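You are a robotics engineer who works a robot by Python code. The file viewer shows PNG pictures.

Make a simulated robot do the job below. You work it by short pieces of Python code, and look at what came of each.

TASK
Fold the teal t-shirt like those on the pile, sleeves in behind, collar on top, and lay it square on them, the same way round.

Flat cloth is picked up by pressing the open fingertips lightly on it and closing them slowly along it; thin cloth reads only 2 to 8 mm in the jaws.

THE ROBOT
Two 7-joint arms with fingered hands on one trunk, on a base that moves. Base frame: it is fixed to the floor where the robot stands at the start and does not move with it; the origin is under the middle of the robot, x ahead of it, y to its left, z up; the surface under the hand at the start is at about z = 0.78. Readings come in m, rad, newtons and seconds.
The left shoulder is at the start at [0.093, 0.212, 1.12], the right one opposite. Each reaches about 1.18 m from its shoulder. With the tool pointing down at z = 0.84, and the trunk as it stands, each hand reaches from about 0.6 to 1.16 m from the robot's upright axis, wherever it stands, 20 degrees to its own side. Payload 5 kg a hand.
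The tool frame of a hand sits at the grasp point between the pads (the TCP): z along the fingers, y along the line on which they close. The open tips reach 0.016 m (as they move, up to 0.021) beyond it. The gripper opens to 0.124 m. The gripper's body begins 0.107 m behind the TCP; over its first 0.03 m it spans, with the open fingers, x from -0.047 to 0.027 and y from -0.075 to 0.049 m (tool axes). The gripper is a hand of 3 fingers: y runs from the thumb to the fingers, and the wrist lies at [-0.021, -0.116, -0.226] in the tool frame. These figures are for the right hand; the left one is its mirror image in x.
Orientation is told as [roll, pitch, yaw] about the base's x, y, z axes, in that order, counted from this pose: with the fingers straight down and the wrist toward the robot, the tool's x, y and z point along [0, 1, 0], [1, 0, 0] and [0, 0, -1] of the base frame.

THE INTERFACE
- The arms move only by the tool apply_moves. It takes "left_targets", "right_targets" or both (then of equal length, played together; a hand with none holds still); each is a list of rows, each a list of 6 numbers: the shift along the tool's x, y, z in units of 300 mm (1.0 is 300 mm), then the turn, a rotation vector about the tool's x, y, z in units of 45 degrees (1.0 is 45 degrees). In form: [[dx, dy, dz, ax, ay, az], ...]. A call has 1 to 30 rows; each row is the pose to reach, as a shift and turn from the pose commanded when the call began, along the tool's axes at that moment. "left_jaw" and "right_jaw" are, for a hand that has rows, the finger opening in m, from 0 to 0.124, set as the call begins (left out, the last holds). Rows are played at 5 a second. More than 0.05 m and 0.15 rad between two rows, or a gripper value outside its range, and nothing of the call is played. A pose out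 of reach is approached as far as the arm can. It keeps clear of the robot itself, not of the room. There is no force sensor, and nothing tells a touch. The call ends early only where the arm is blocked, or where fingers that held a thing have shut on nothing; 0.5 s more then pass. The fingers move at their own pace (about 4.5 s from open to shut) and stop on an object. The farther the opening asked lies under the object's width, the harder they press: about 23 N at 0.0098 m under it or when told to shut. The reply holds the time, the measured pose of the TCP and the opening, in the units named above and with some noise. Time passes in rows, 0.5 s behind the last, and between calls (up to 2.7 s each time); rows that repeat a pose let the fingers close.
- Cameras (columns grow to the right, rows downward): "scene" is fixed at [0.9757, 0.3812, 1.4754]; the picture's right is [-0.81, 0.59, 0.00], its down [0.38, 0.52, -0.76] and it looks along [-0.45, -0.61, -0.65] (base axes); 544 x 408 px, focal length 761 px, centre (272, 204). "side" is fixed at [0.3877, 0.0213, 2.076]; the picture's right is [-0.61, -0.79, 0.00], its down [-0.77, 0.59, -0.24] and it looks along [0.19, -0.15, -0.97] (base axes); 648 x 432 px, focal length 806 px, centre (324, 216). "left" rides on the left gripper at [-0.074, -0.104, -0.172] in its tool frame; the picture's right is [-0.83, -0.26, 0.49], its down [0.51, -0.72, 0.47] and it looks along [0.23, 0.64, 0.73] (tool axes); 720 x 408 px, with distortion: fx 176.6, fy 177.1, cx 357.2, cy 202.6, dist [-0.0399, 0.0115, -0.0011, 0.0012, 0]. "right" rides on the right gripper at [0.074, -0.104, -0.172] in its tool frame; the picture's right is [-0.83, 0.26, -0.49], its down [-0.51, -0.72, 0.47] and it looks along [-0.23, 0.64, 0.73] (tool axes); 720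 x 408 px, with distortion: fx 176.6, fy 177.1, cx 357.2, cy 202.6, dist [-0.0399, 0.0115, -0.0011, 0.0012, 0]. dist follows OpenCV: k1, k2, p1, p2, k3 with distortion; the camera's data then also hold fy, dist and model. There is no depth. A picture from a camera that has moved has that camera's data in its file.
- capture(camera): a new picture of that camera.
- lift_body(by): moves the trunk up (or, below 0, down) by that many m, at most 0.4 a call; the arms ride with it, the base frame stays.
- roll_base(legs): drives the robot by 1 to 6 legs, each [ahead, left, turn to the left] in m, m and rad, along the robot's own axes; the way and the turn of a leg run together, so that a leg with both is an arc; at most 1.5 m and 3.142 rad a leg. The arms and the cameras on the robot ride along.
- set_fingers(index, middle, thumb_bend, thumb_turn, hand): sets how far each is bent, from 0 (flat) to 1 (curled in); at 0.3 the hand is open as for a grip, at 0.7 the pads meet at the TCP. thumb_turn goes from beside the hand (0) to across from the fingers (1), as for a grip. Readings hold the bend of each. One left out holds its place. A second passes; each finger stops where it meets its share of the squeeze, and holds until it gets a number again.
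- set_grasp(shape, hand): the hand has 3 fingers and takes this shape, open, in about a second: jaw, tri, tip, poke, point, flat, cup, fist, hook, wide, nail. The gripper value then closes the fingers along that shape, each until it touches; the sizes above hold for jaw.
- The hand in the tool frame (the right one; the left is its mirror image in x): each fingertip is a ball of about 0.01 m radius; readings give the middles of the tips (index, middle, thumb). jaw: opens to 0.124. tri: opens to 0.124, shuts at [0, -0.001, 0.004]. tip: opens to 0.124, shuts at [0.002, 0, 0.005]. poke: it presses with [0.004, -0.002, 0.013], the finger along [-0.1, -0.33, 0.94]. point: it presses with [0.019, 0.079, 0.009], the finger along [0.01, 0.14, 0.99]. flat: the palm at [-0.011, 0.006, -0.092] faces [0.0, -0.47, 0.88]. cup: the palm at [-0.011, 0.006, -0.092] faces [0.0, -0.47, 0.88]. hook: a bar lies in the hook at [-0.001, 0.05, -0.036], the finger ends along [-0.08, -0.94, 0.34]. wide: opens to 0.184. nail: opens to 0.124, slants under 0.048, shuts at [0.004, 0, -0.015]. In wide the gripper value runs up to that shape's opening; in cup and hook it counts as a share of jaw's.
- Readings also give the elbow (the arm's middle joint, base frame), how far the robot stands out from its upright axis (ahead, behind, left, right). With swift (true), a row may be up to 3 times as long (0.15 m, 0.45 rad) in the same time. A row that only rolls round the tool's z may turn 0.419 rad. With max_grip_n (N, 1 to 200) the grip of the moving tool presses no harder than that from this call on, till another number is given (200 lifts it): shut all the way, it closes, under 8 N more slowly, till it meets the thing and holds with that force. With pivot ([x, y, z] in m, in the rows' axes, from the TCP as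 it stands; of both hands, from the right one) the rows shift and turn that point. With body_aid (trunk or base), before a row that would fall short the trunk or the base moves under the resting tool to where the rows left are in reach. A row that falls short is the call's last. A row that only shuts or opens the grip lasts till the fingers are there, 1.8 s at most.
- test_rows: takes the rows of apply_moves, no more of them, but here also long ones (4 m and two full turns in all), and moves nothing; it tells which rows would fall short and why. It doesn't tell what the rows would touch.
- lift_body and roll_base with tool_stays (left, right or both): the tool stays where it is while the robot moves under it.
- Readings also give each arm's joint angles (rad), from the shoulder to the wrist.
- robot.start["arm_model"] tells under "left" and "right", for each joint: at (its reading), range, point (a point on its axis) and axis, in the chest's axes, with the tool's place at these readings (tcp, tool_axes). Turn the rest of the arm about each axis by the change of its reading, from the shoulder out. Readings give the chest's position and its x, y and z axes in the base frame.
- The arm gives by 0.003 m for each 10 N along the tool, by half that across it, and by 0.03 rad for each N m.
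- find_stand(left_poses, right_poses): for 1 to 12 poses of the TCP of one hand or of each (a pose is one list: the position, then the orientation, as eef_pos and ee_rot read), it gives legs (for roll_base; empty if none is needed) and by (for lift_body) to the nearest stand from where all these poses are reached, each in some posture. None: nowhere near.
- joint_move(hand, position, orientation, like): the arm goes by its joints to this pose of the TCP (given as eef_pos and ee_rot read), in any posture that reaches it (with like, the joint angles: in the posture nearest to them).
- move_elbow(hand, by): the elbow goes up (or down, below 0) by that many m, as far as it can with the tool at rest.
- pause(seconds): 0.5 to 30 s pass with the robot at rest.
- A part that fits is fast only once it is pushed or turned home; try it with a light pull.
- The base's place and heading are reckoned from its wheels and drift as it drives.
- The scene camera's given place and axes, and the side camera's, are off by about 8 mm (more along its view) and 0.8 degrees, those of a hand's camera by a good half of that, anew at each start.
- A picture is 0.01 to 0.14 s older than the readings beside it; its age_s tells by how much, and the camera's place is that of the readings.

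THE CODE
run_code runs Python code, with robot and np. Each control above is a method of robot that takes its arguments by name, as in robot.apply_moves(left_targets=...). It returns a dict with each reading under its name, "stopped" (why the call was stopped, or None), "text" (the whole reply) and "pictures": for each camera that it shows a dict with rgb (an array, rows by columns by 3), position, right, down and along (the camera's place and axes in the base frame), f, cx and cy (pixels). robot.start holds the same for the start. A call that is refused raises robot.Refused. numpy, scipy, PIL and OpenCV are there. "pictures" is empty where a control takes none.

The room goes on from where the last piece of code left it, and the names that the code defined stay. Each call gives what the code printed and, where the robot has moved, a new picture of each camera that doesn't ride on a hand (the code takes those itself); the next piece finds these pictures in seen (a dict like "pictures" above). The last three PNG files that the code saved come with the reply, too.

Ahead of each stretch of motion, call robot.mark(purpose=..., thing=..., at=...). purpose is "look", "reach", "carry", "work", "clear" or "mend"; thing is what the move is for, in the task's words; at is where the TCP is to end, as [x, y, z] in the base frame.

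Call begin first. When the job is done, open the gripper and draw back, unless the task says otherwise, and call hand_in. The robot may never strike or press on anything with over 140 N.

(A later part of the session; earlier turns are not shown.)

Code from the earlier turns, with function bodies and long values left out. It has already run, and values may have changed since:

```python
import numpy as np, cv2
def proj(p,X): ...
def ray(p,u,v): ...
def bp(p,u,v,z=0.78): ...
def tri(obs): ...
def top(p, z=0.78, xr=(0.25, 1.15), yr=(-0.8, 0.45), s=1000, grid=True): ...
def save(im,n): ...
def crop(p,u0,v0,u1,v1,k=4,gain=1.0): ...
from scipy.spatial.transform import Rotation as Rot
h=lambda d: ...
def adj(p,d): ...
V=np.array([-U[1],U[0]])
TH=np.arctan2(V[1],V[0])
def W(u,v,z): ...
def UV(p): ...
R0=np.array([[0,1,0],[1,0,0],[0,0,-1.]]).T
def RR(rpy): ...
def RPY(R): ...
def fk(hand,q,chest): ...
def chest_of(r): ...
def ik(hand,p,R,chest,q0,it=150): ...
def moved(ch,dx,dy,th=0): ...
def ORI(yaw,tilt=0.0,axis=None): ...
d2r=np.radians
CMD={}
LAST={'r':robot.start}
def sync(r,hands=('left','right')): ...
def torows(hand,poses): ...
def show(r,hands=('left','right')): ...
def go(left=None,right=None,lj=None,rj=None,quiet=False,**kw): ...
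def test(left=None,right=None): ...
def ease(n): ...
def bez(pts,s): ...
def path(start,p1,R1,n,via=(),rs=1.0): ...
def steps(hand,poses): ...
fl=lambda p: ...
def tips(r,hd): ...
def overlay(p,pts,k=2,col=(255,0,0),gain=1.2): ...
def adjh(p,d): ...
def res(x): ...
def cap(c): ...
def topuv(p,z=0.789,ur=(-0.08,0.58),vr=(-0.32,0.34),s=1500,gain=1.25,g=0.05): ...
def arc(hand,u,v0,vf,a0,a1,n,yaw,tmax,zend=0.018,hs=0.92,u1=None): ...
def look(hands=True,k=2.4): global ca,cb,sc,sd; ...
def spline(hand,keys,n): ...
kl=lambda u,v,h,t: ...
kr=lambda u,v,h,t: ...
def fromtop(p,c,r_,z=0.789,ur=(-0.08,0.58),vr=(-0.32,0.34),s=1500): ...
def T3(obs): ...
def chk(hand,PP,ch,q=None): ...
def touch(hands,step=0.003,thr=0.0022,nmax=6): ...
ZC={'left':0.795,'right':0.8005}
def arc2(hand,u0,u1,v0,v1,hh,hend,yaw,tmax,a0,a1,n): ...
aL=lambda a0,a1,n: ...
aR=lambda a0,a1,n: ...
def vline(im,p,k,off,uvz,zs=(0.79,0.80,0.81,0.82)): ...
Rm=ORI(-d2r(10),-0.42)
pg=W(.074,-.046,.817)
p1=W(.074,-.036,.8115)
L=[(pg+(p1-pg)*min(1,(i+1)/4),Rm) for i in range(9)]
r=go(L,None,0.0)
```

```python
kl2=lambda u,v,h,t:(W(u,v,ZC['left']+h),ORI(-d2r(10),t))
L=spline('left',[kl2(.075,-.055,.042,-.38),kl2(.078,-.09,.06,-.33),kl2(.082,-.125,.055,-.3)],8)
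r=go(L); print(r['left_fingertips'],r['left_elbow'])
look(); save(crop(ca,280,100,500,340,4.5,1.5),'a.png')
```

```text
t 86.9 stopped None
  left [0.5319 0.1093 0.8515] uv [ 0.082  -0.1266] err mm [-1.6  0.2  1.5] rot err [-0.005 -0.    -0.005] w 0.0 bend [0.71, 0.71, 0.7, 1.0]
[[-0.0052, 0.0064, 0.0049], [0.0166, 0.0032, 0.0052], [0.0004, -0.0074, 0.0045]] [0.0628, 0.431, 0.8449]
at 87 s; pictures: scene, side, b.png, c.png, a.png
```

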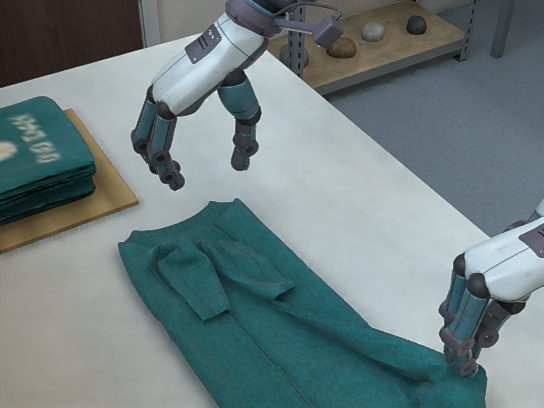

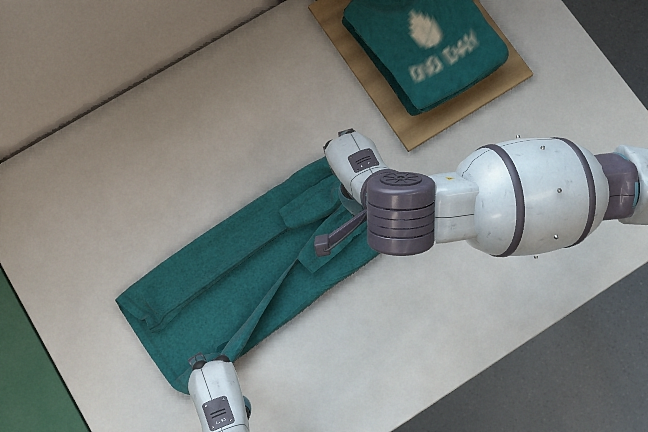

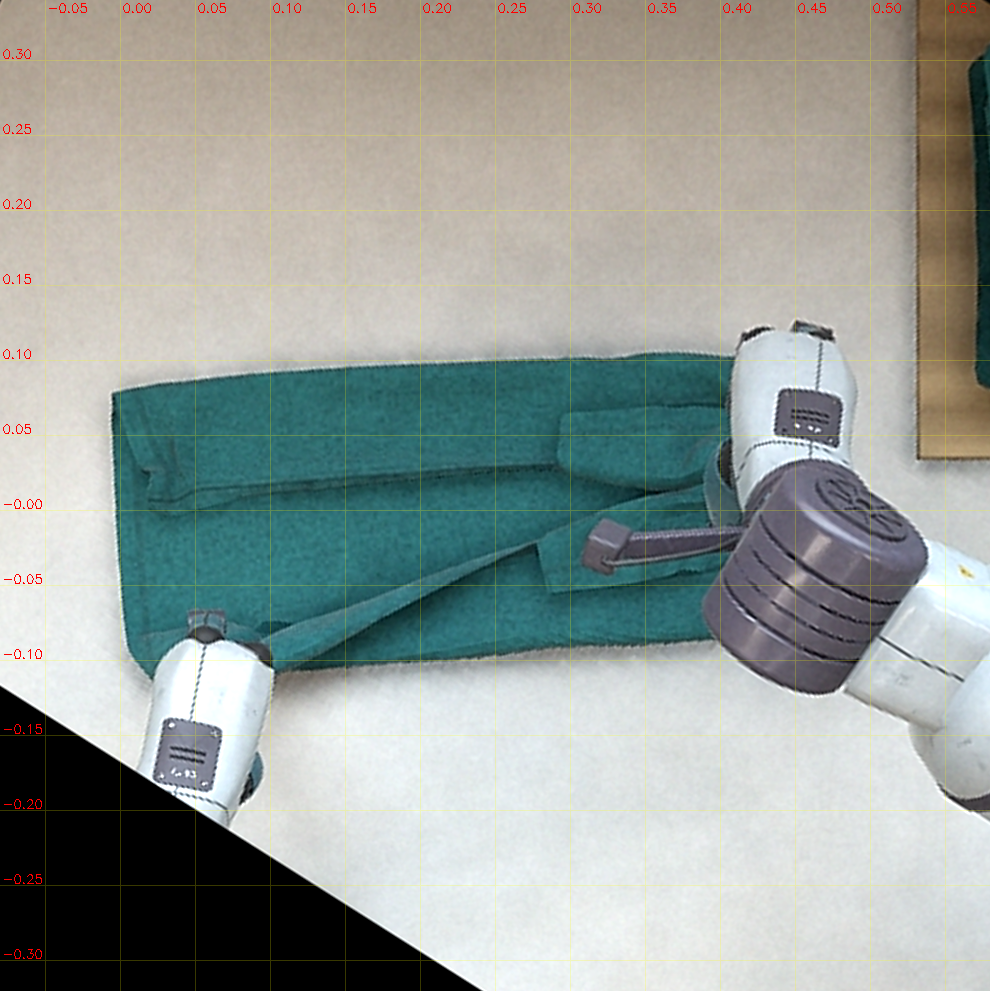

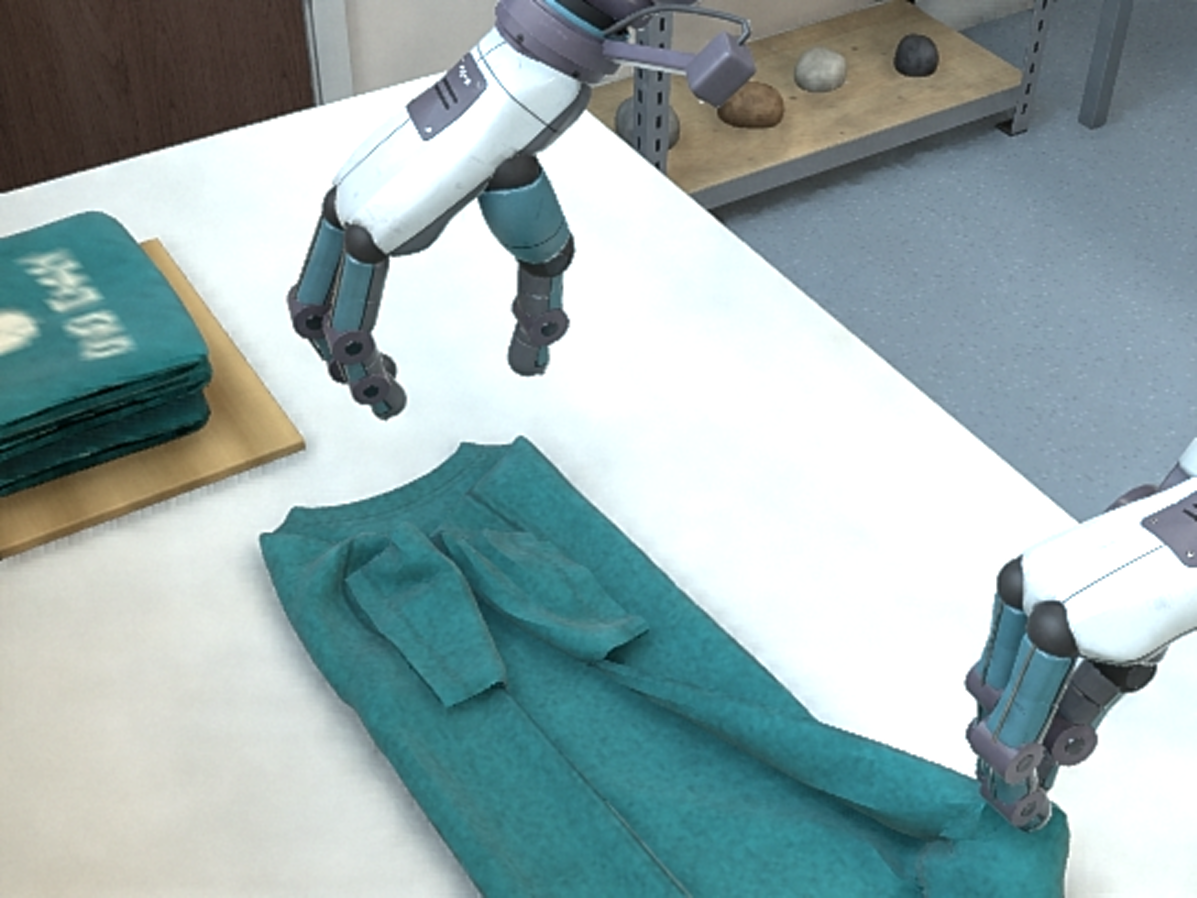

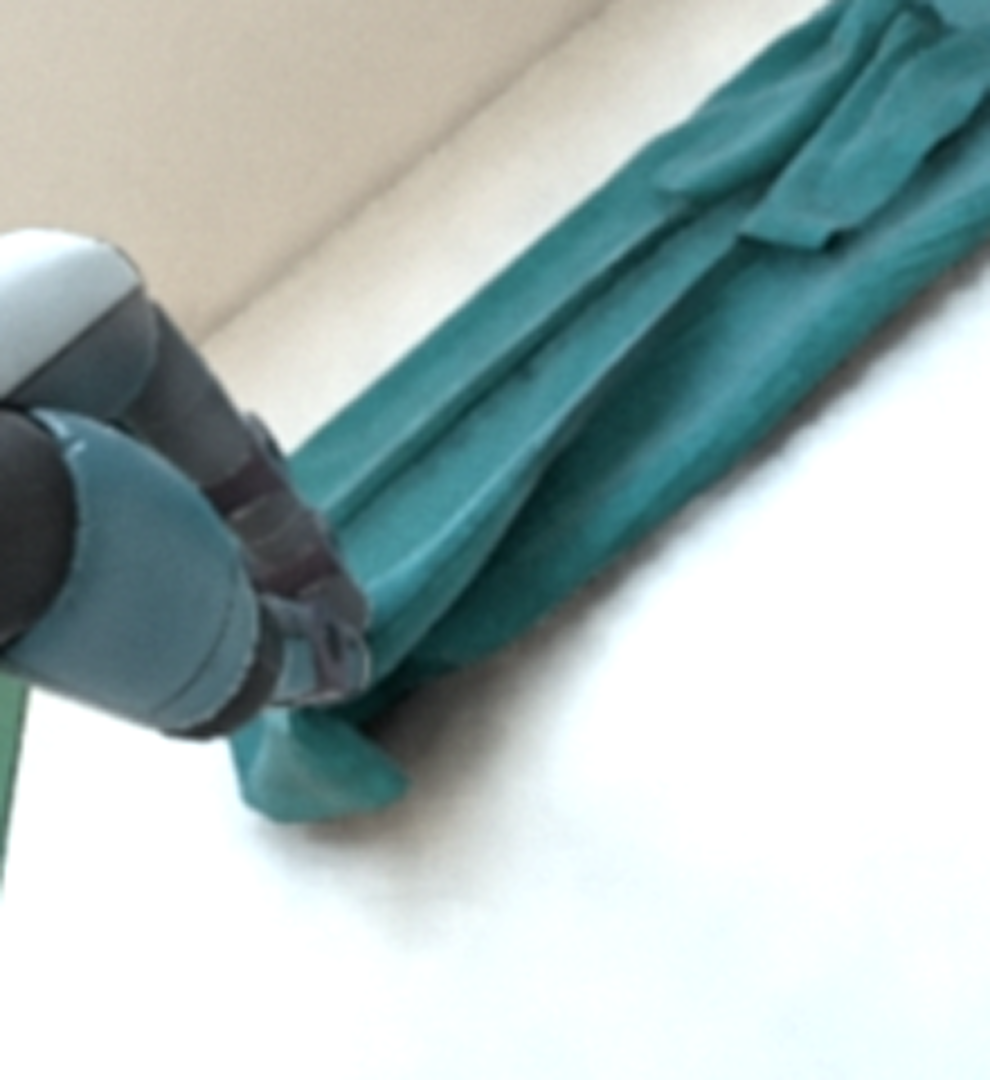

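```python
r=robot.move_elbow(hand='left',by=0.14); print(r['stopped'],r['left_elbow'],r['left_eef_pos']); LAST['r']=r; sync(r,['left'])
kl3=lambda u,v,h,y,t:(W(u,v,ZC['left']+h),ORI(-d2r(y),t))
L=spline('left',[kl3(.079,-.095,.060,15,-.02),kl3(.074,-.058,.048,22,.28),kl3(.069,-.028,.028,28,.55)],11)
print(steps('left',L)); test(L)
r=go(L); print(r['left_fingertips'],r['left_elbow'])
look(); save(crop(ca,280,100,500,340,4.5,1.5),'a.png')
```

```text
None [0.1471, 0.5499, 0.9861] [0.5315, 0.1088, 0.8518]
(np.float64(0.0113), 0.088)
every row is in reach
left fingertips at the last pose, as now bent (base frame): [[0.631, 0.106, 0.817], [0.64, 0.126, 0.811], [0.625, 0.119, 0.822]]
t 94.5 stopped None
  left [0.6313 0.1145 0.8232] uv [ 0.0677 -0.0281] err mm [0.1 1.3 0.2] rot err [-0.003  0.     0.004] w 0.0 bend [0.71, 0.71, 0.7, 1.0]
[[-0.0052, 0.0064, 0.0049], [0.0166, 0.0032, 0.0052], [0.0016, -0.0058, 0.0041]] [0.3189, 0.4411, 1.0219]
at 95 s; pictures: scene, side, b.png, c.png, a.png
```

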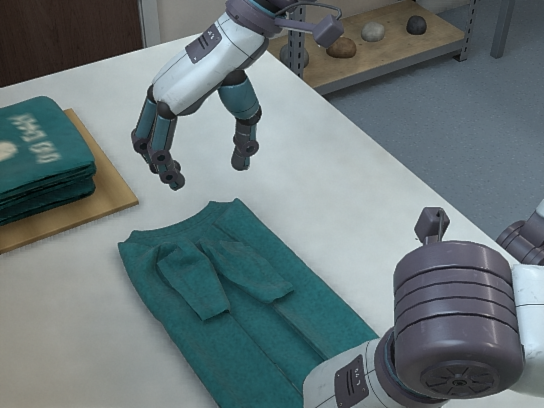

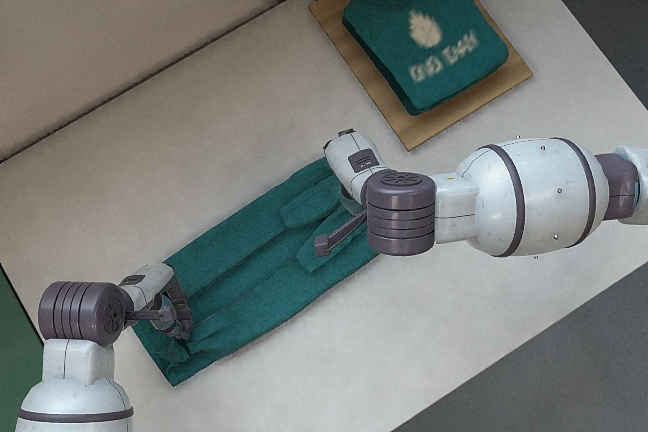

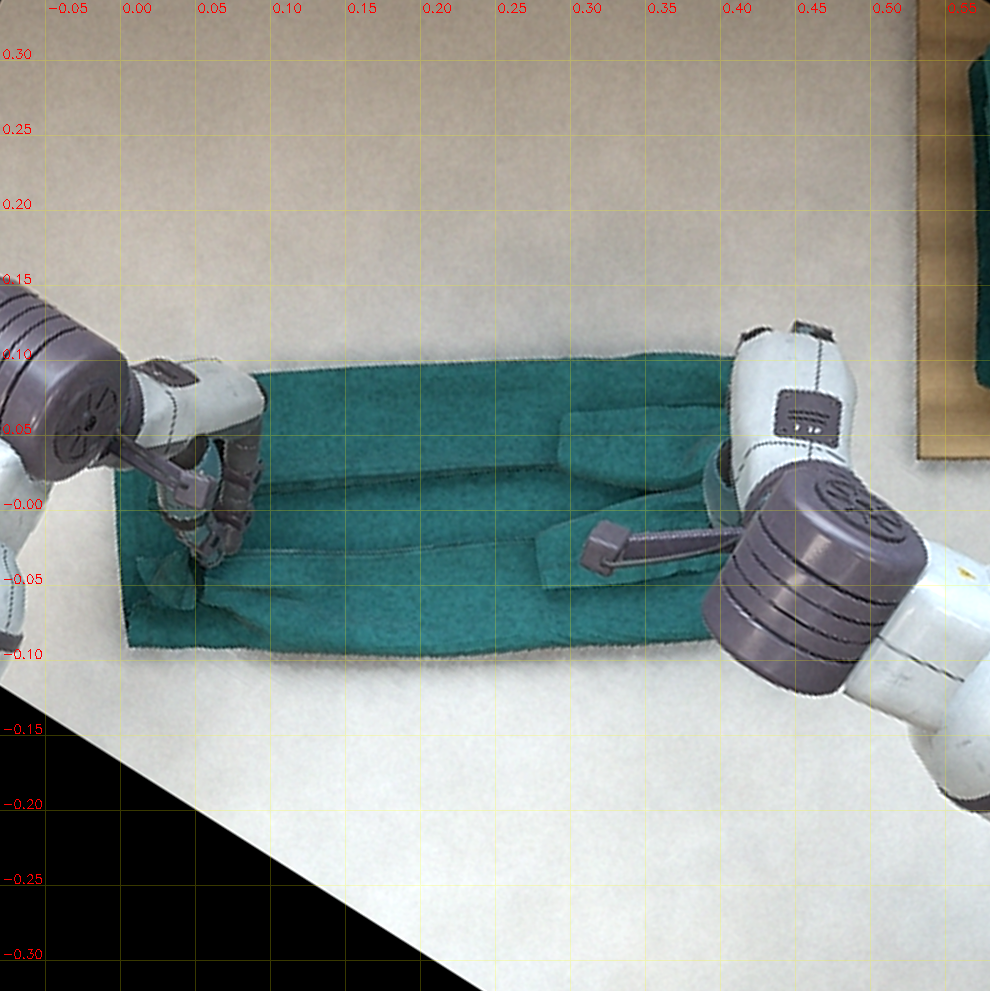

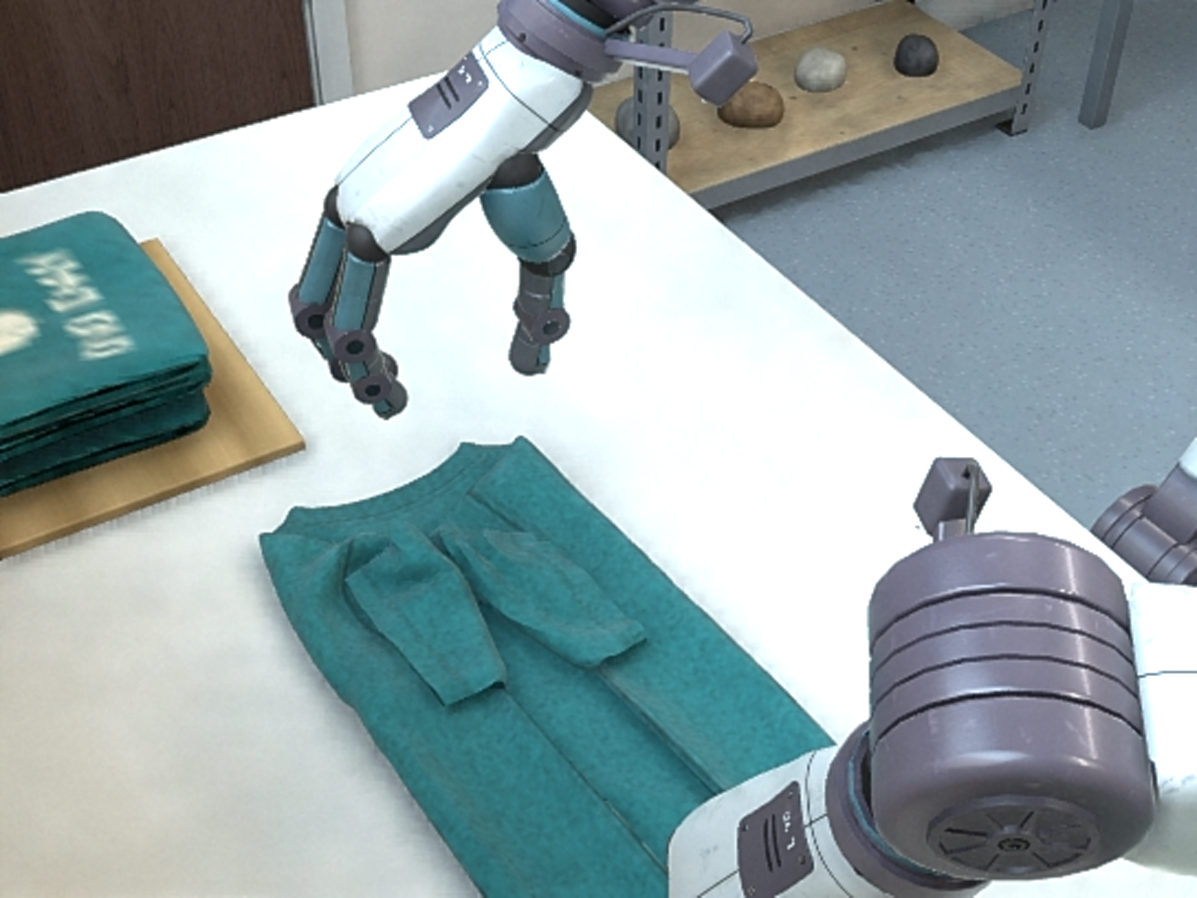

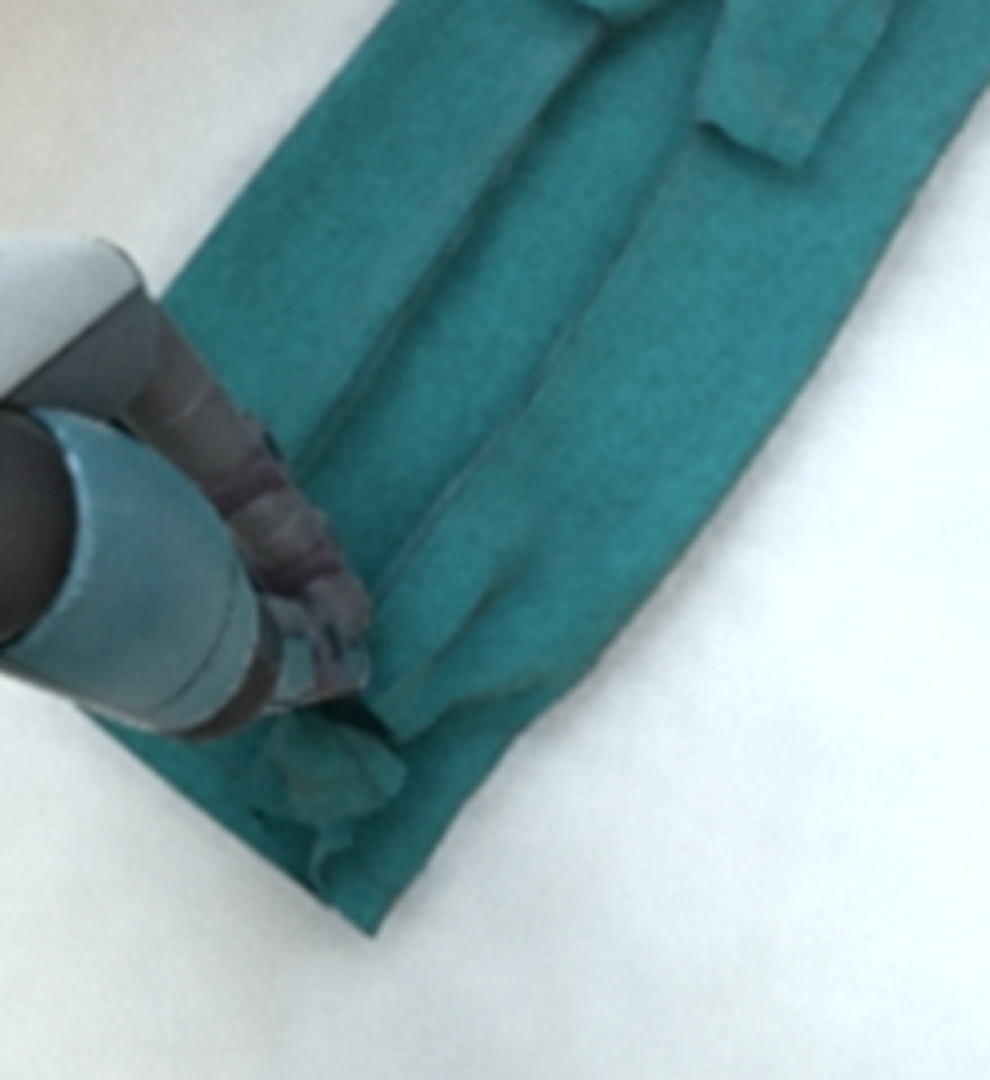

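```python
r=LAST['r']; Cn=chest_of(r); B0=np.array(r['robot x, y, heading'])
def chest_at(x,y,th):
    Rz=Rot.from_euler('z',th-B0[2]).as_matrix()
    return Rz@(Cn[0]-[B0[0],B0[1],0])+[x,y,0],Rz@Cn[1]
def spheres(hand,q,ch):
    p,R,pts,ax=fk(hand,q,ch); sx=1 if hand=='right' else -1
    e,w=pts[3],pts[5]; S=[(e,.08),(e+.3*(w-e),.06),(e+.6*(w-e),.085),(e+.8*(w-e),.05),(w,.06),(pts[6],.04)]
    for t,rad in (([.074*sx,-.104,-.172],.02),([-.01*sx,-.02,-.11],.045),([-.005*sx,.03,-.06],.035),([0,0,-.01],.025),([0,-.045,-.06],.02)): S.append((p+R@np.array(t),rad))
    return S
def pair(PL,PR,ch,ql=None,qr=None):
    ql=ql if ql is not None else [1.7,.8,-1.3,1.8,.9,-1.4,1.0]; qr=qr if qr is not None else [1.7,.8,-1.3,1.8,.9,-1.4,1.0]
    a=ik('left',*PL,ch,ql); b=ik('right',*PR,ch,qr)
    Sa,Sb=spheres('left',a[0],ch),spheres('right',b[0],ch)
    d=min((np.linalg.norm(x[0]-y[0])-x[1]-y[1],i,j) for i,x in enumerate(Sa) for j,y in enumerate(Sb))
    print('  L',a[0].round(2),round(a[1],3),'mg',round(a[3],2),a[4][3].round(2),'| R',b[0].round(2),round(b[1],3),'mg',round(b[3],2),b[4][3].round(2),'gap',round(d[0],3),d[1:])
    return a[0],b[0]
def ORI2(yaw,pitch=0.0,roll=0.0):
    """yaw in the shirt frame; pitch>0 brings the wrist up over the fingers, roll>0 leans the wrist to the hand's left"""
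    return Rot.from_euler('z',TH+yaw).as_matrix()@Rot.from_euler('x',-roll).as_matrix()@Rot.from_euler('y',pitch).as_matrix()@R0
for b in ((-0.088,-0.03,0),(-0.08,-0.4,0),(-0.08,-0.4,.3),(-0.08,-0.45,.55)):
    print(b); ch=chest_at(*b)
    for yl,yr in ((75,105),(65,100)):
        pair((W(.26,-.06,.805),ORI2(d2r(yl),.35,.12)),(W(.26,.065,.81),ORI2(d2r(yr),.35,-.12)),ch)
    pair((np.array([.92,-.447,1.08]),ORI2(d2r(-15),.1,.12)),(np.array([.91,-.572,1.08]),ORI2(d2r(15),.1,-.12)),ch)
    pair((np.array([.70,-.427,.87]),ORI2(d2r(-15),-.45,.12)),(np.array([.69,-.552,.87]),ORI2(d2r(15),-.45,-.12)),ch)
print('cross fold, left far / right near')
for u,t in ((.02,0),(.46,.5)):
    pair((W(u,.055,.81),ORI2(d2r(-90),t)),(W(u,-.06,.81),ORI2(d2r(90),-t)),Cn)
    pair((W(u,-.06,.81),ORI2(d2r(-90),t)),(W(u,.055,.81),ORI2(d2r(90),-t)),Cn)
```

```text
(-0.088, -0.03, 0)
  L [ 1.68  0.41 -1.56  1.79  0.97 -1.71  2.61] 0.0 mg 0.3 [0.41 0.34 1.09] | R [ 1.73  0.37 -1.44  1.14  1.62 -1.4  -1.01] 0.0 mg 0.6 [ 0.42 -0.38  1.11] gap 0.009 (6, 6)
  L [ 1.7   0.44 -1.59  1.8   0.96 -1.64  2.45] 0.0 mg 0.37 [0.41 0.35 1.1 ] | R [ 1.71  0.38 -1.42  1.15  1.6  -1.39 -0.92] 0.0 mg 0.62 [ 0.42 -0.39  1.11] gap 0.01 (6, 2)
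  L [ 2.04 -0.4  -1.24  0.1   1.15 -1.01  0.34] 0.17 mg 0.0 [ 0.41 -0.04  1.26] | R [ 2.06  0.52 -1.06  0.2   1.42 -1.26 -0.52] 0.01 mg 0.16 [ 0.41 -0.45  1.27] gap 0.177 (6, 6)
  L [ 1.57 -0.08 -1.48  1.32  0.07 -1.04  1.4 ] 0.0 mg 0.32 [0.41 0.11 1.04] | R [ 1.48  1.37 -1.41  1.64  1.02 -0.11  0.57] 0.0 mg 0.87 [ 0.09 -0.7   1.18] gap 0.056 (6, 6)
(-0.08, -0.4, 0)
  L [ 1.47  1.09 -1.31  1.95  0.93 -1.49  2.12] 0.0 mg 0.52 [0.21 0.22 1.12] | R [ 1.79 -0.4  -1.34  0.03  1.53 -1.35 -1.19] 0.143 mg 0.0 [ 0.41 -0.39  1.15] gap 0.087 (6, 2)
  L [ 1.46  1.11 -1.29  1.95  0.93 -1.42  1.94] 0.0 mg 0.56 [0.2  0.22 1.12] | R [ 1.76 -0.38 -1.4   0.27  1.54 -1.33 -0.99] 0.05 mg 0.02 [ 0.41 -0.4   1.14] gap 0.035 (6, 6)
  L [ 1.97  0.14 -1.19  0.77  1.23 -1.22  0.27] 0.0 mg 0.54 [ 0.47 -0.16  1.23] | R [ 1.93  0.48 -1.17  1.01  1.24 -1.26  0.35] 0.0 mg 0.75 [ 0.43 -0.8   1.21] gap 0.03 (6, 6)
  L [ 1.43  0.66 -1.32  1.9   0.16 -0.88  1.24] 0.0 mg 0.61 [0.33 0.08 1.03] | R [ 1.36  0.95 -1.26  2.01  0.13 -0.85  1.35] 0.0 mg 0.51 [ 0.24 -0.98  1.06] gap 0.056 (6, 6)
(-0.08, -0.4, 0.3)
  L [ 1.66  0.7  -1.49  1.78  0.94 -1.49  2.05] 0.0 mg 0.51 [0.19 0.2  1.11] | R [ 1.73  0.09 -1.37  0.79  1.53 -1.35 -0.78] 0.0 mg 0.49 [ 0.49 -0.45  1.11] gap 0.009 (6, 6)
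  L [ 1.64  0.72 -1.47  1.78  0.93 -1.44  1.86] 0.0 mg 0.57 [0.18 0.2  1.1 ] | R [ 1.73  0.11 -1.37  0.82  1.51 -1.32 -0.69] 0.0 mg 0.51 [ 0.49 -0.46  1.11] gap 0.015 (6, 6)
  L [ 2.08 -0.4  -1.19  0.1   1.37 -1.11 -0.09] 0.059 mg 0.0 [ 0.4  -0.26  1.28] | R [ 1.86  0.94 -1.13  1.28  1.26 -1.28  0.45] 0.0 mg 0.73 [ 0.45 -0.84  1.21] gap 0.083 (6, 6)
  L [ 1.48  0.31 -1.4   1.72  0.24 -0.81  1.08] 0.0 mg 0.71 [0.28 0.05 1.01] | R [ 1.19  1.34 -1.19  2.14 -0.01 -0.84  1.66] 0.0 mg 0.37 [ 0.28 -0.99  1.15] gap 0.056 (6, 6)
(-0.08, -0.45, 0.55)
  L [ 1.7   0.44 -1.52  1.59  0.95 -1.45  1.87] 0.0 mg 0.56 [0.14 0.14 1.1 ] | R [ 1.71  0.37 -1.34  0.95  1.54 -1.32 -0.66] 0.0 mg 0.69 [ 0.54 -0.49  1.11] gap 0.009 (6, 6)
  L [ 1.69  0.45 -1.5   1.58  0.95 -1.4   1.68] 0.0 mg 0.61 [0.14 0.14 1.1 ] | R [ 1.7   0.38 -1.34  0.98  1.52 -1.29 -0.56] 0.0 mg 0.71 [ 0.54 -0.49  1.11] gap 0.015 (6, 6)
  L [ 2.05 -0.37 -1.21  0.23  1.38 -1.11 -0.08] 0.23 mg 0.03 [ 0.35 -0.18  1.27] | R [ 1.78  1.26 -1.1   1.44  1.28 -1.26  0.56] 0.0 mg 0.75 [ 0.47 -0.88  1.22] gap 0.235 (6, 6)
  L [ 1.51  0.11 -1.45  1.58  0.38 -0.69  0.91] 0.0 mg 0.51 [0.22 0.   1.01] | R [ 1.2   1.58 -1.35  2.24 -0.13 -0.94  1.97] 0.0 mg 0.27 [ 0.36 -0.99  1.23] gap 0.056 (6, 6)
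cross fold, left far / right near
  L [ 1.55  0.64 -1.17  1.2   1.8  -1.29 -1.28] 0.0 mg 0.71 [0.35 0.44 1.07] | R [ 1.59  0.29 -1.39  1.49  1.37 -0.96 -0.39] 0.0 mg 0.69 [ 0.41 -0.34  1.05] gap 0.032 (7, 7)
  L [ 1.46  0.87 -1.19  1.6   1.78 -1.18 -1.12] 0.0 mg 0.83 [0.27 0.53 1.08] | R [ 1.63  0.16 -1.32  1.09  1.54 -1.02 -0.72] 0.0 mg 0.56 [ 0.42 -0.28  1.07] gap 0.032 (7, 7)
  L [ 1.75 -0.2  -1.5   0.78  1.38 -1.35 -0.69] 0.0 mg 0.2 [0.43 0.05 1.12] | R [ 0.85  0.86 -0.47  1.59  2.03 -1.22 -1.37] 0.0 mg 0.79 [ 0.14 -0.59  0.96] gap 0.032 (7, 7)
  L [ 1.73 -0.03 -1.56  1.28  1.33 -1.36 -0.36] 0.0 mg 0.38 [0.44 0.13 1.1 ] | R [ 1.12  0.69 -0.54  1.21  1.97 -1.37 -1.45] 0.0 mg 0.64 [ 0.24 -0.53  0.96] gap 0.032 (7, 7)
at 95 s; pictures: none, as the robot has not moved
```

```python
robot.mark(purpose='clear',thing='near flap of the teal t-shirt',at=fl(W(.066,.0,.85)))
pL,RLc=CMD['left']
L=[(pL+np.r_[V*dv,dz]-RLc[:,1]*d,RLc) for dv,dz,d in [(.005,0,.002),(.008,0,.005),(.010,0,.008),(.013,.001,.010),(.02,.005,.011),(.032,.014,.011),(.04,.03,.011)]]
r=go(L,None,0.045)
robot.mark(purpose='reach',thing='hem of the teal t-shirt, both corners',at=fl(W(.02,.05,.80)))
L=path(CMD['left'],W(.015,-.064,.85),ORI2(d2r(-90)),16,via=[W(.05,0,.90)])
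Rr=path(CMD['right'],W(.02,.052,.86),ORI2(d2r(90)),16,via=[W(.2,.05,.95)])
print(steps('left',L),steps('right',Rr)); test(L,Rr)
look()
```

```text
t 96.6 stopped None
  left [0.6641 0.1163 0.8572] uv [0.0629 0.0044] err mm [ 0.8  0.9 -0.9] rot err [ 0.002 -0.001  0.002] w 0.0448 bend [0.56, 0.55, 0.56, 1.0]
(np.float64(0.009), 0.094) (np.float64(0.0294), 0.141)
every row is in reach
left fingertips at the last pose, as now bent (base frame): [[0.589, 0.14, 0.845], [0.613, 0.138, 0.845], [0.604, 0.205, 0.847]]
right fingertips at the last pose, as now bent (base frame): [[0.713, 0.19, 0.852], [0.737, 0.188, 0.852], [0.714, 0.114, 0.853]]
at 97 s; pictures: scene, side, a.png, b.png, c.png
```

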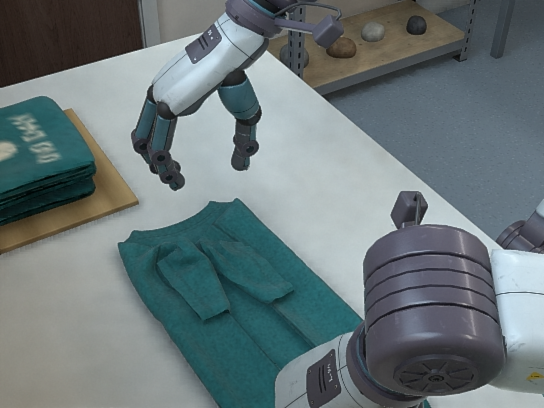

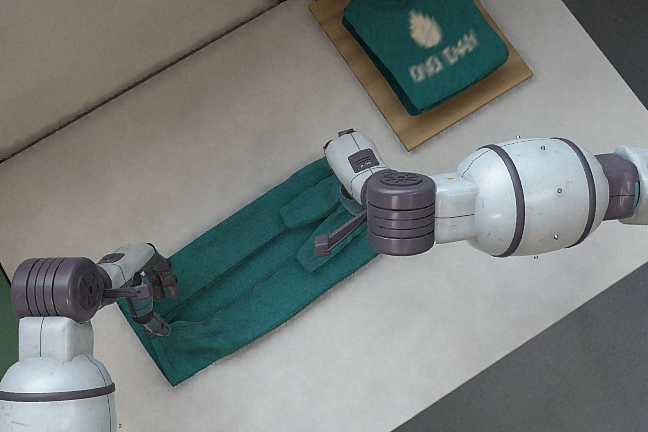

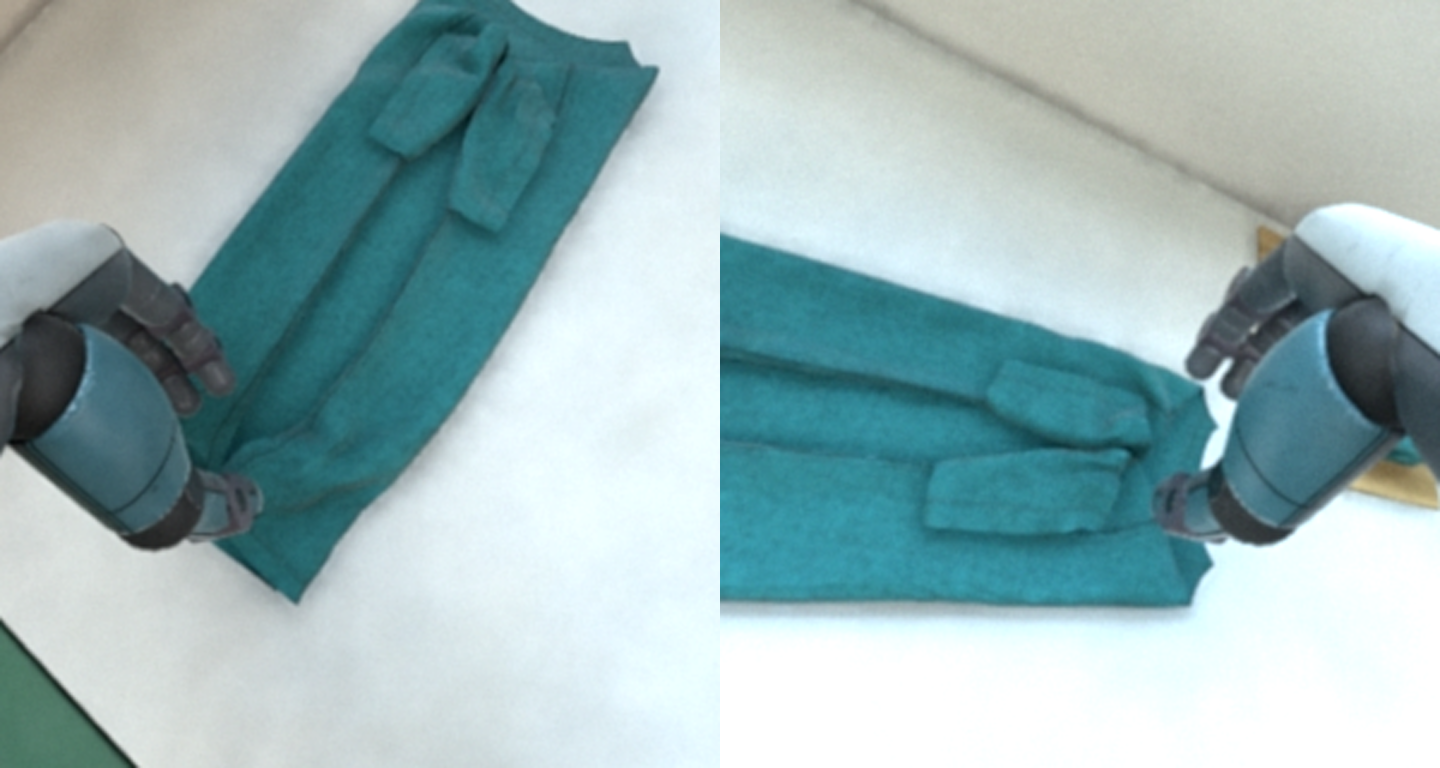

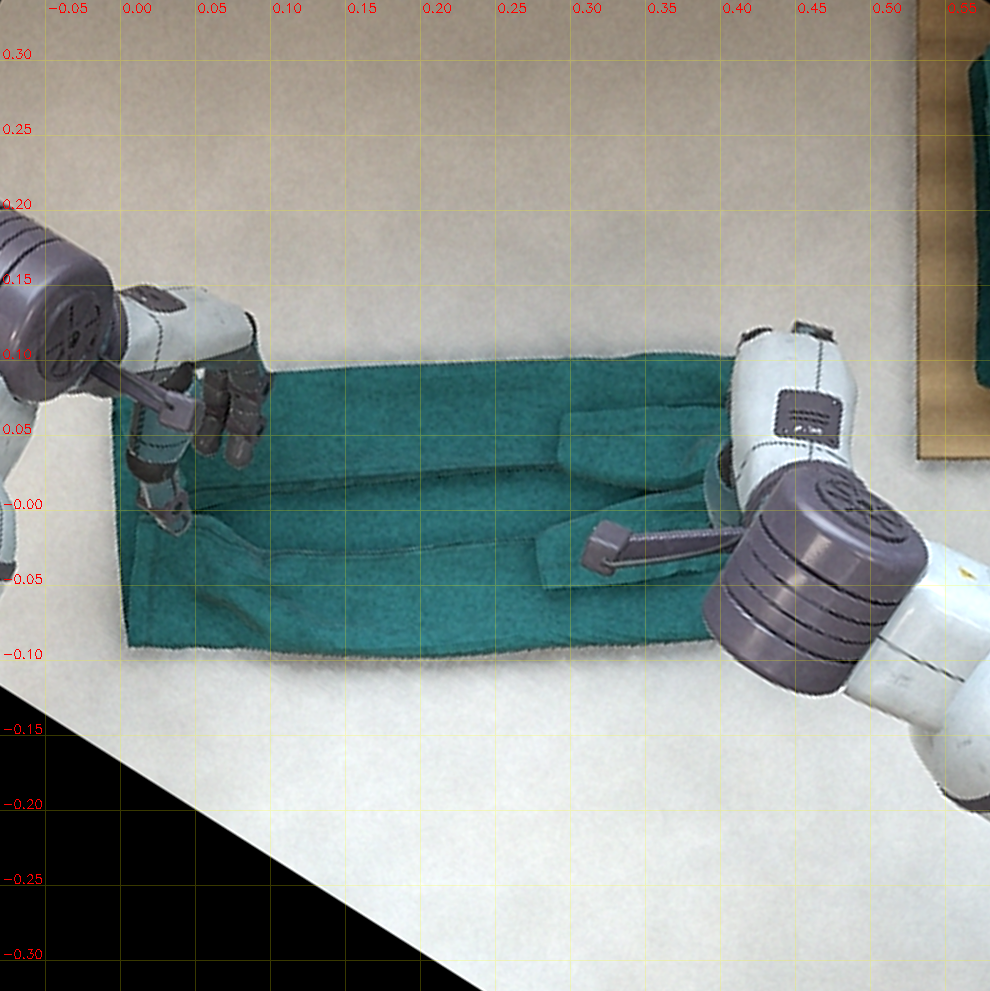

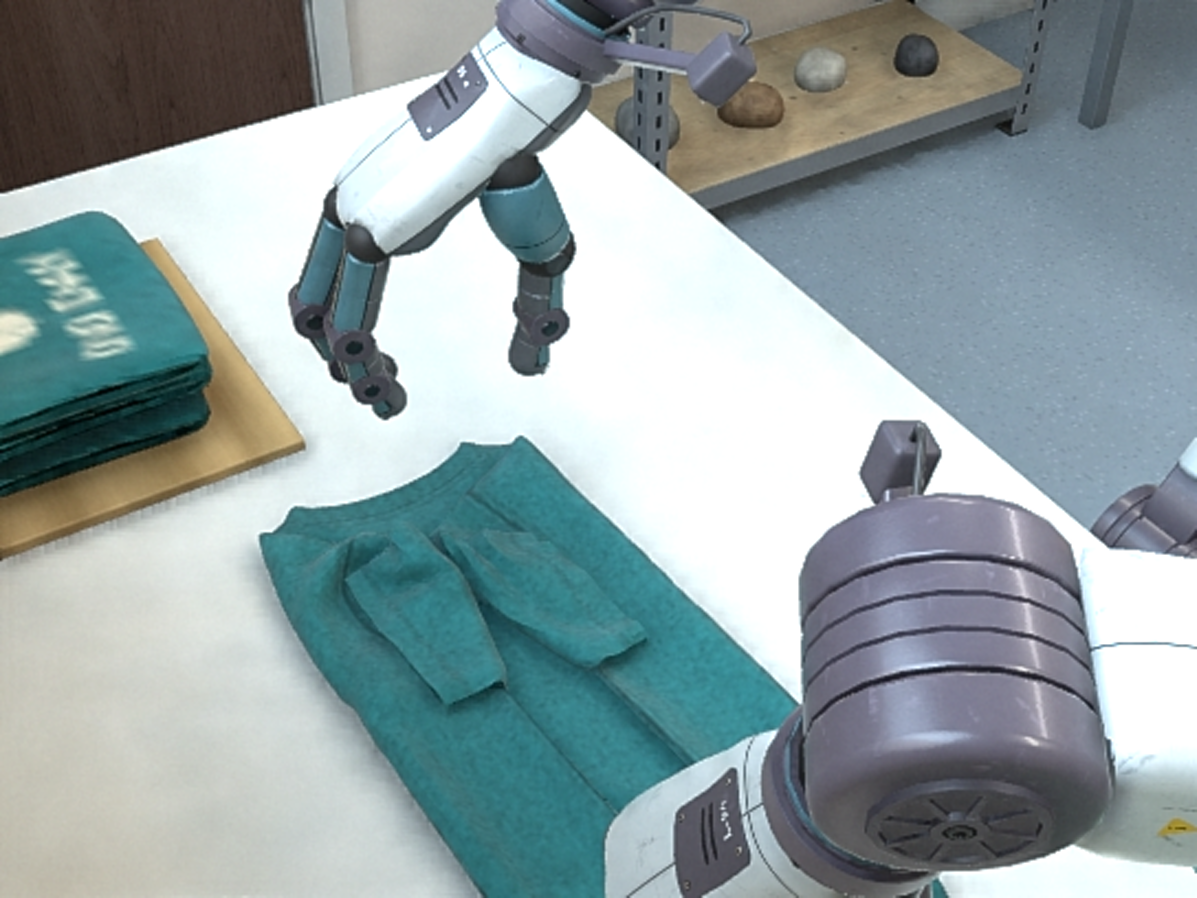

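```python
def sim(L,Rr,every=2):
    r=LAST['r']; ch=chest_of(r); ql,qr=r['left_joint angles'],r['right_joint angles']; out=[]
    for i,(a,b) in enumerate(zip(L,Rr)):
        A=ik('left',*a,ch,ql,it=12); B=ik('right',*b,ch,qr,it=12); ql,qr=A[0],B[0]
        Sa,Sb=spheres('left',ql,ch),spheres('right',qr,ch)
        d=min((np.linalg.norm(x[0]-y[0])-x[1]-y[1],i,j) for i,x in enumerate(Sa) for j,y in enumerate(Sb))
        low=min(s[0][2]-s[1] for s in Sa[:7]+Sb[:7] if s[0][0]+s[1]>0.25)
        wall=max((s[0][0]+s[1]-0.0915*s[0][1]) for s in Sa+Sb)
        if i%every==0 or i==len(L)-1: print(i,'gap',round(d[0],3),d[1:],'mg',round(A[3],2),round(B[3],2),'e',round(A[1],3),round(B[1],3),'elb',A[4][3].round(2),B[4][3].round(2),'low',round(low,3),'wall',round(1.035-wall,3))
RLh,RRh=ORI2(d2r(-90),-0.1),ORI2(d2r(90),0.1)
L=path(CMD['left'],W(.0265,-.062,.802),RLh,18,via=[W(.03,-.05,.90),W(.0265,-.062,.87)],rs=0.75)
Rr=path(CMD['right'],W(.021,.050,.809),RRh,18,via=[W(.22,.05,.95),W(.021,.05,.92)],rs=0.92)
print(steps('left',L),steps('right',Rr)); sim(L,Rr); test(L,Rr)
```

```text
(np.float64(0.0091), 0.114) (np.float64(0.0327), 0.137)
0 gap 0.174 (6, 6) mg 0.5 0.35 e 0.0 0.0 elb [0.34 0.44 1.05] [ 0.31 -0.55  1.08] low 0.972 wall 0.29
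2 gap 0.16 (6, 6) mg 0.57 0.47 e 0.0 0.0 elb [0.33 0.46 1.07] [ 0.33 -0.54  1.11] low 0.986 wall 0.305
4 gap 0.143 (8, 9) mg 0.64 0.59 e 0.0 0.0 elb [0.31 0.49 1.07] [ 0.36 -0.51  1.12] low 0.993 wall 0.292
6 gap 0.087 (8, 9) mg 0.7 0.72 e 0.0 0.0 elb [0.29 0.5  1.07] [ 0.39 -0.47  1.12] low 0.994 wall 0.283
8 gap 0.046 (8, 9) mg 0.74 0.84 e 0.0 0.0 elb [0.28 0.52 1.07] [ 0.41 -0.42  1.12] low 0.989 wall 0.279
10 gap 0.036 (8, 9) mg 0.75 0.76 e 0.0 0.0 elb [0.27 0.52 1.06] [ 0.42 -0.38  1.12] low 0.979 wall 0.281
12 gap 0.037 (7, 8) mg 0.74 0.66 e 0.0 0.0 elb [0.26 0.52 1.05] [ 0.43 -0.33  1.11] low 0.967 wall 0.286
14 gap 0.031 (7, 7) mg 0.76 0.58 e 0.0 0.0 elb [0.25 0.52 1.04] [ 0.44 -0.29  1.09] low 0.954 wall 0.263
16 gap 0.028 (7, 7) mg 0.77 0.54 e 0.0 0.0 elb [0.25 0.52 1.03] [ 0.43 -0.27  1.08] low 0.941 wall 0.254
17 gap 0.028 (7, 7) mg 0.77 0.54 e 0.0 0.0 elb [0.25 0.52 1.03] [ 0.43 -0.27  1.08] low 0.934 wall 0.254
every row is in reach
left fingertips at the last pose, as now bent (base frame): [[0.59, 0.128, 0.8], [0.614, 0.126, 0.8], [0.605, 0.193, 0.795]]
right fingertips at the last pose, as now bent (base frame): [[0.711, 0.189, 0.798], [0.735, 0.187, 0.798], [0.712, 0.113, 0.806]]
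at 97 s; pictures: scene, side
```

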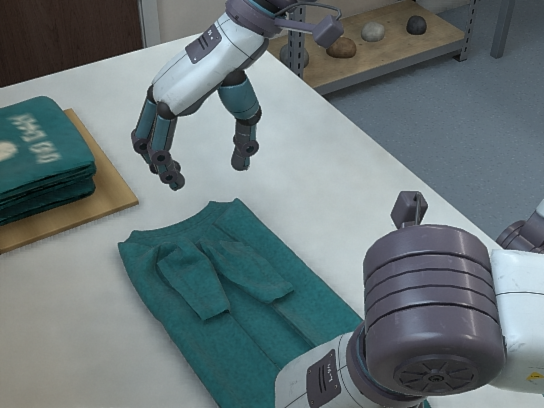

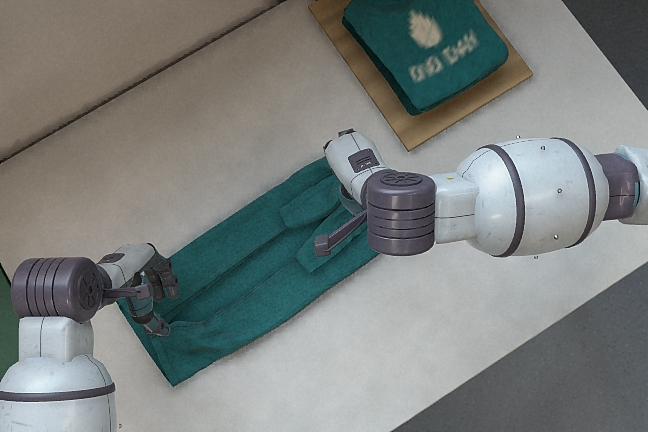

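```python
r=go(L,Rr,0.055,0.055); print(r['right_elbow'],r['left_elbow'])
r=go([(CMD['left'][0]-[0,0,.005],RLh)],[(CMD['right'][0]-[0,0,.005],RRh)])
r=touch(['left','right'],thr=0.003,nmax=3)
print(r['left_fingertips'],r['right_fingertips'])
look(); save(np.hstack([crop(ca,290,150,450,330,4.5,1.4),crop(cb,270,150,430,330,4.5,1.4)]),'a.png')
```

```text
t 100.6 stopped None
  left [0.6015 0.1591 0.8013] uv [ 0.026  -0.0618] err mm [ 0.2  0.5 -0.7] rot err [0.002 0.002 0.004] w 0.0534 bend [0.52, 0.52, 0.54, 1.0]
  right [0.7153 0.152  0.8072] uv [0.0227 0.0521] err mm [ 2.  -1.9 -1.8] rot err [ 0.002  0.002 -0.004] w 0.0528 bend [0.52, 0.53, 0.53, 1.0]
[0.421, -0.2621, 1.051] [0.242, 0.4961, 0.992]
t 101.3 stopped None
  left [0.601  0.1589 0.7969] uv [ 0.0263 -0.0623] err mm [-0.3  0.3 -0.1] rot err [0.004 0.002 0.004] w 0.0534 bend [0.52, 0.52, 0.54, 1.0]
  right [0.7159 0.1531 0.8056] uv [0.0215 0.0526] err mm [ 2.6 -0.8  1.6] rot err [ 0.009 -0.003 -0.006] w 0.0547 bend [0.53, 0.54, 0.53, 1.0]
t 101.9 stopped None
  left [0.6011 0.1597 0.7953] uv [ 0.0255 -0.0623] err mm [-0.2  1.1  1.3] rot err [ 0.005 -0.     0.004] w 0.0534 bend [0.52, 0.52, 0.54, 1.0]
  right [0.7157 0.1532 0.8055] uv [0.0214 0.0524] err mm [ 2.4 -0.7  4.5] rot err [ 0.014 -0.006 -0.007] w 0.0544 bend [0.53, 0.54, 0.53, 1.0]
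t 102.6 stopped None
  left [0.6011 0.159  0.7952] uv [ 0.0262 -0.0622] err mm [-0.2  0.4  4.2] rot err [ 0.011 -0.001  0.004] w 0.0541 bend [0.52, 0.52, 0.52, 1.0]
[[-0.0089, 0.0373, 0.0048], [0.0162, 0.037, 0.0047], [-0.0003, -0.0389, 0.0036]] [[0.0093, 0.0371, 0.0061], [-0.0146, 0.0351, 0.0052], [-0.0003, -0.0386, 0.0041]]
at 103 s; pictures: scene, side, b.png, c.png, a.png
```

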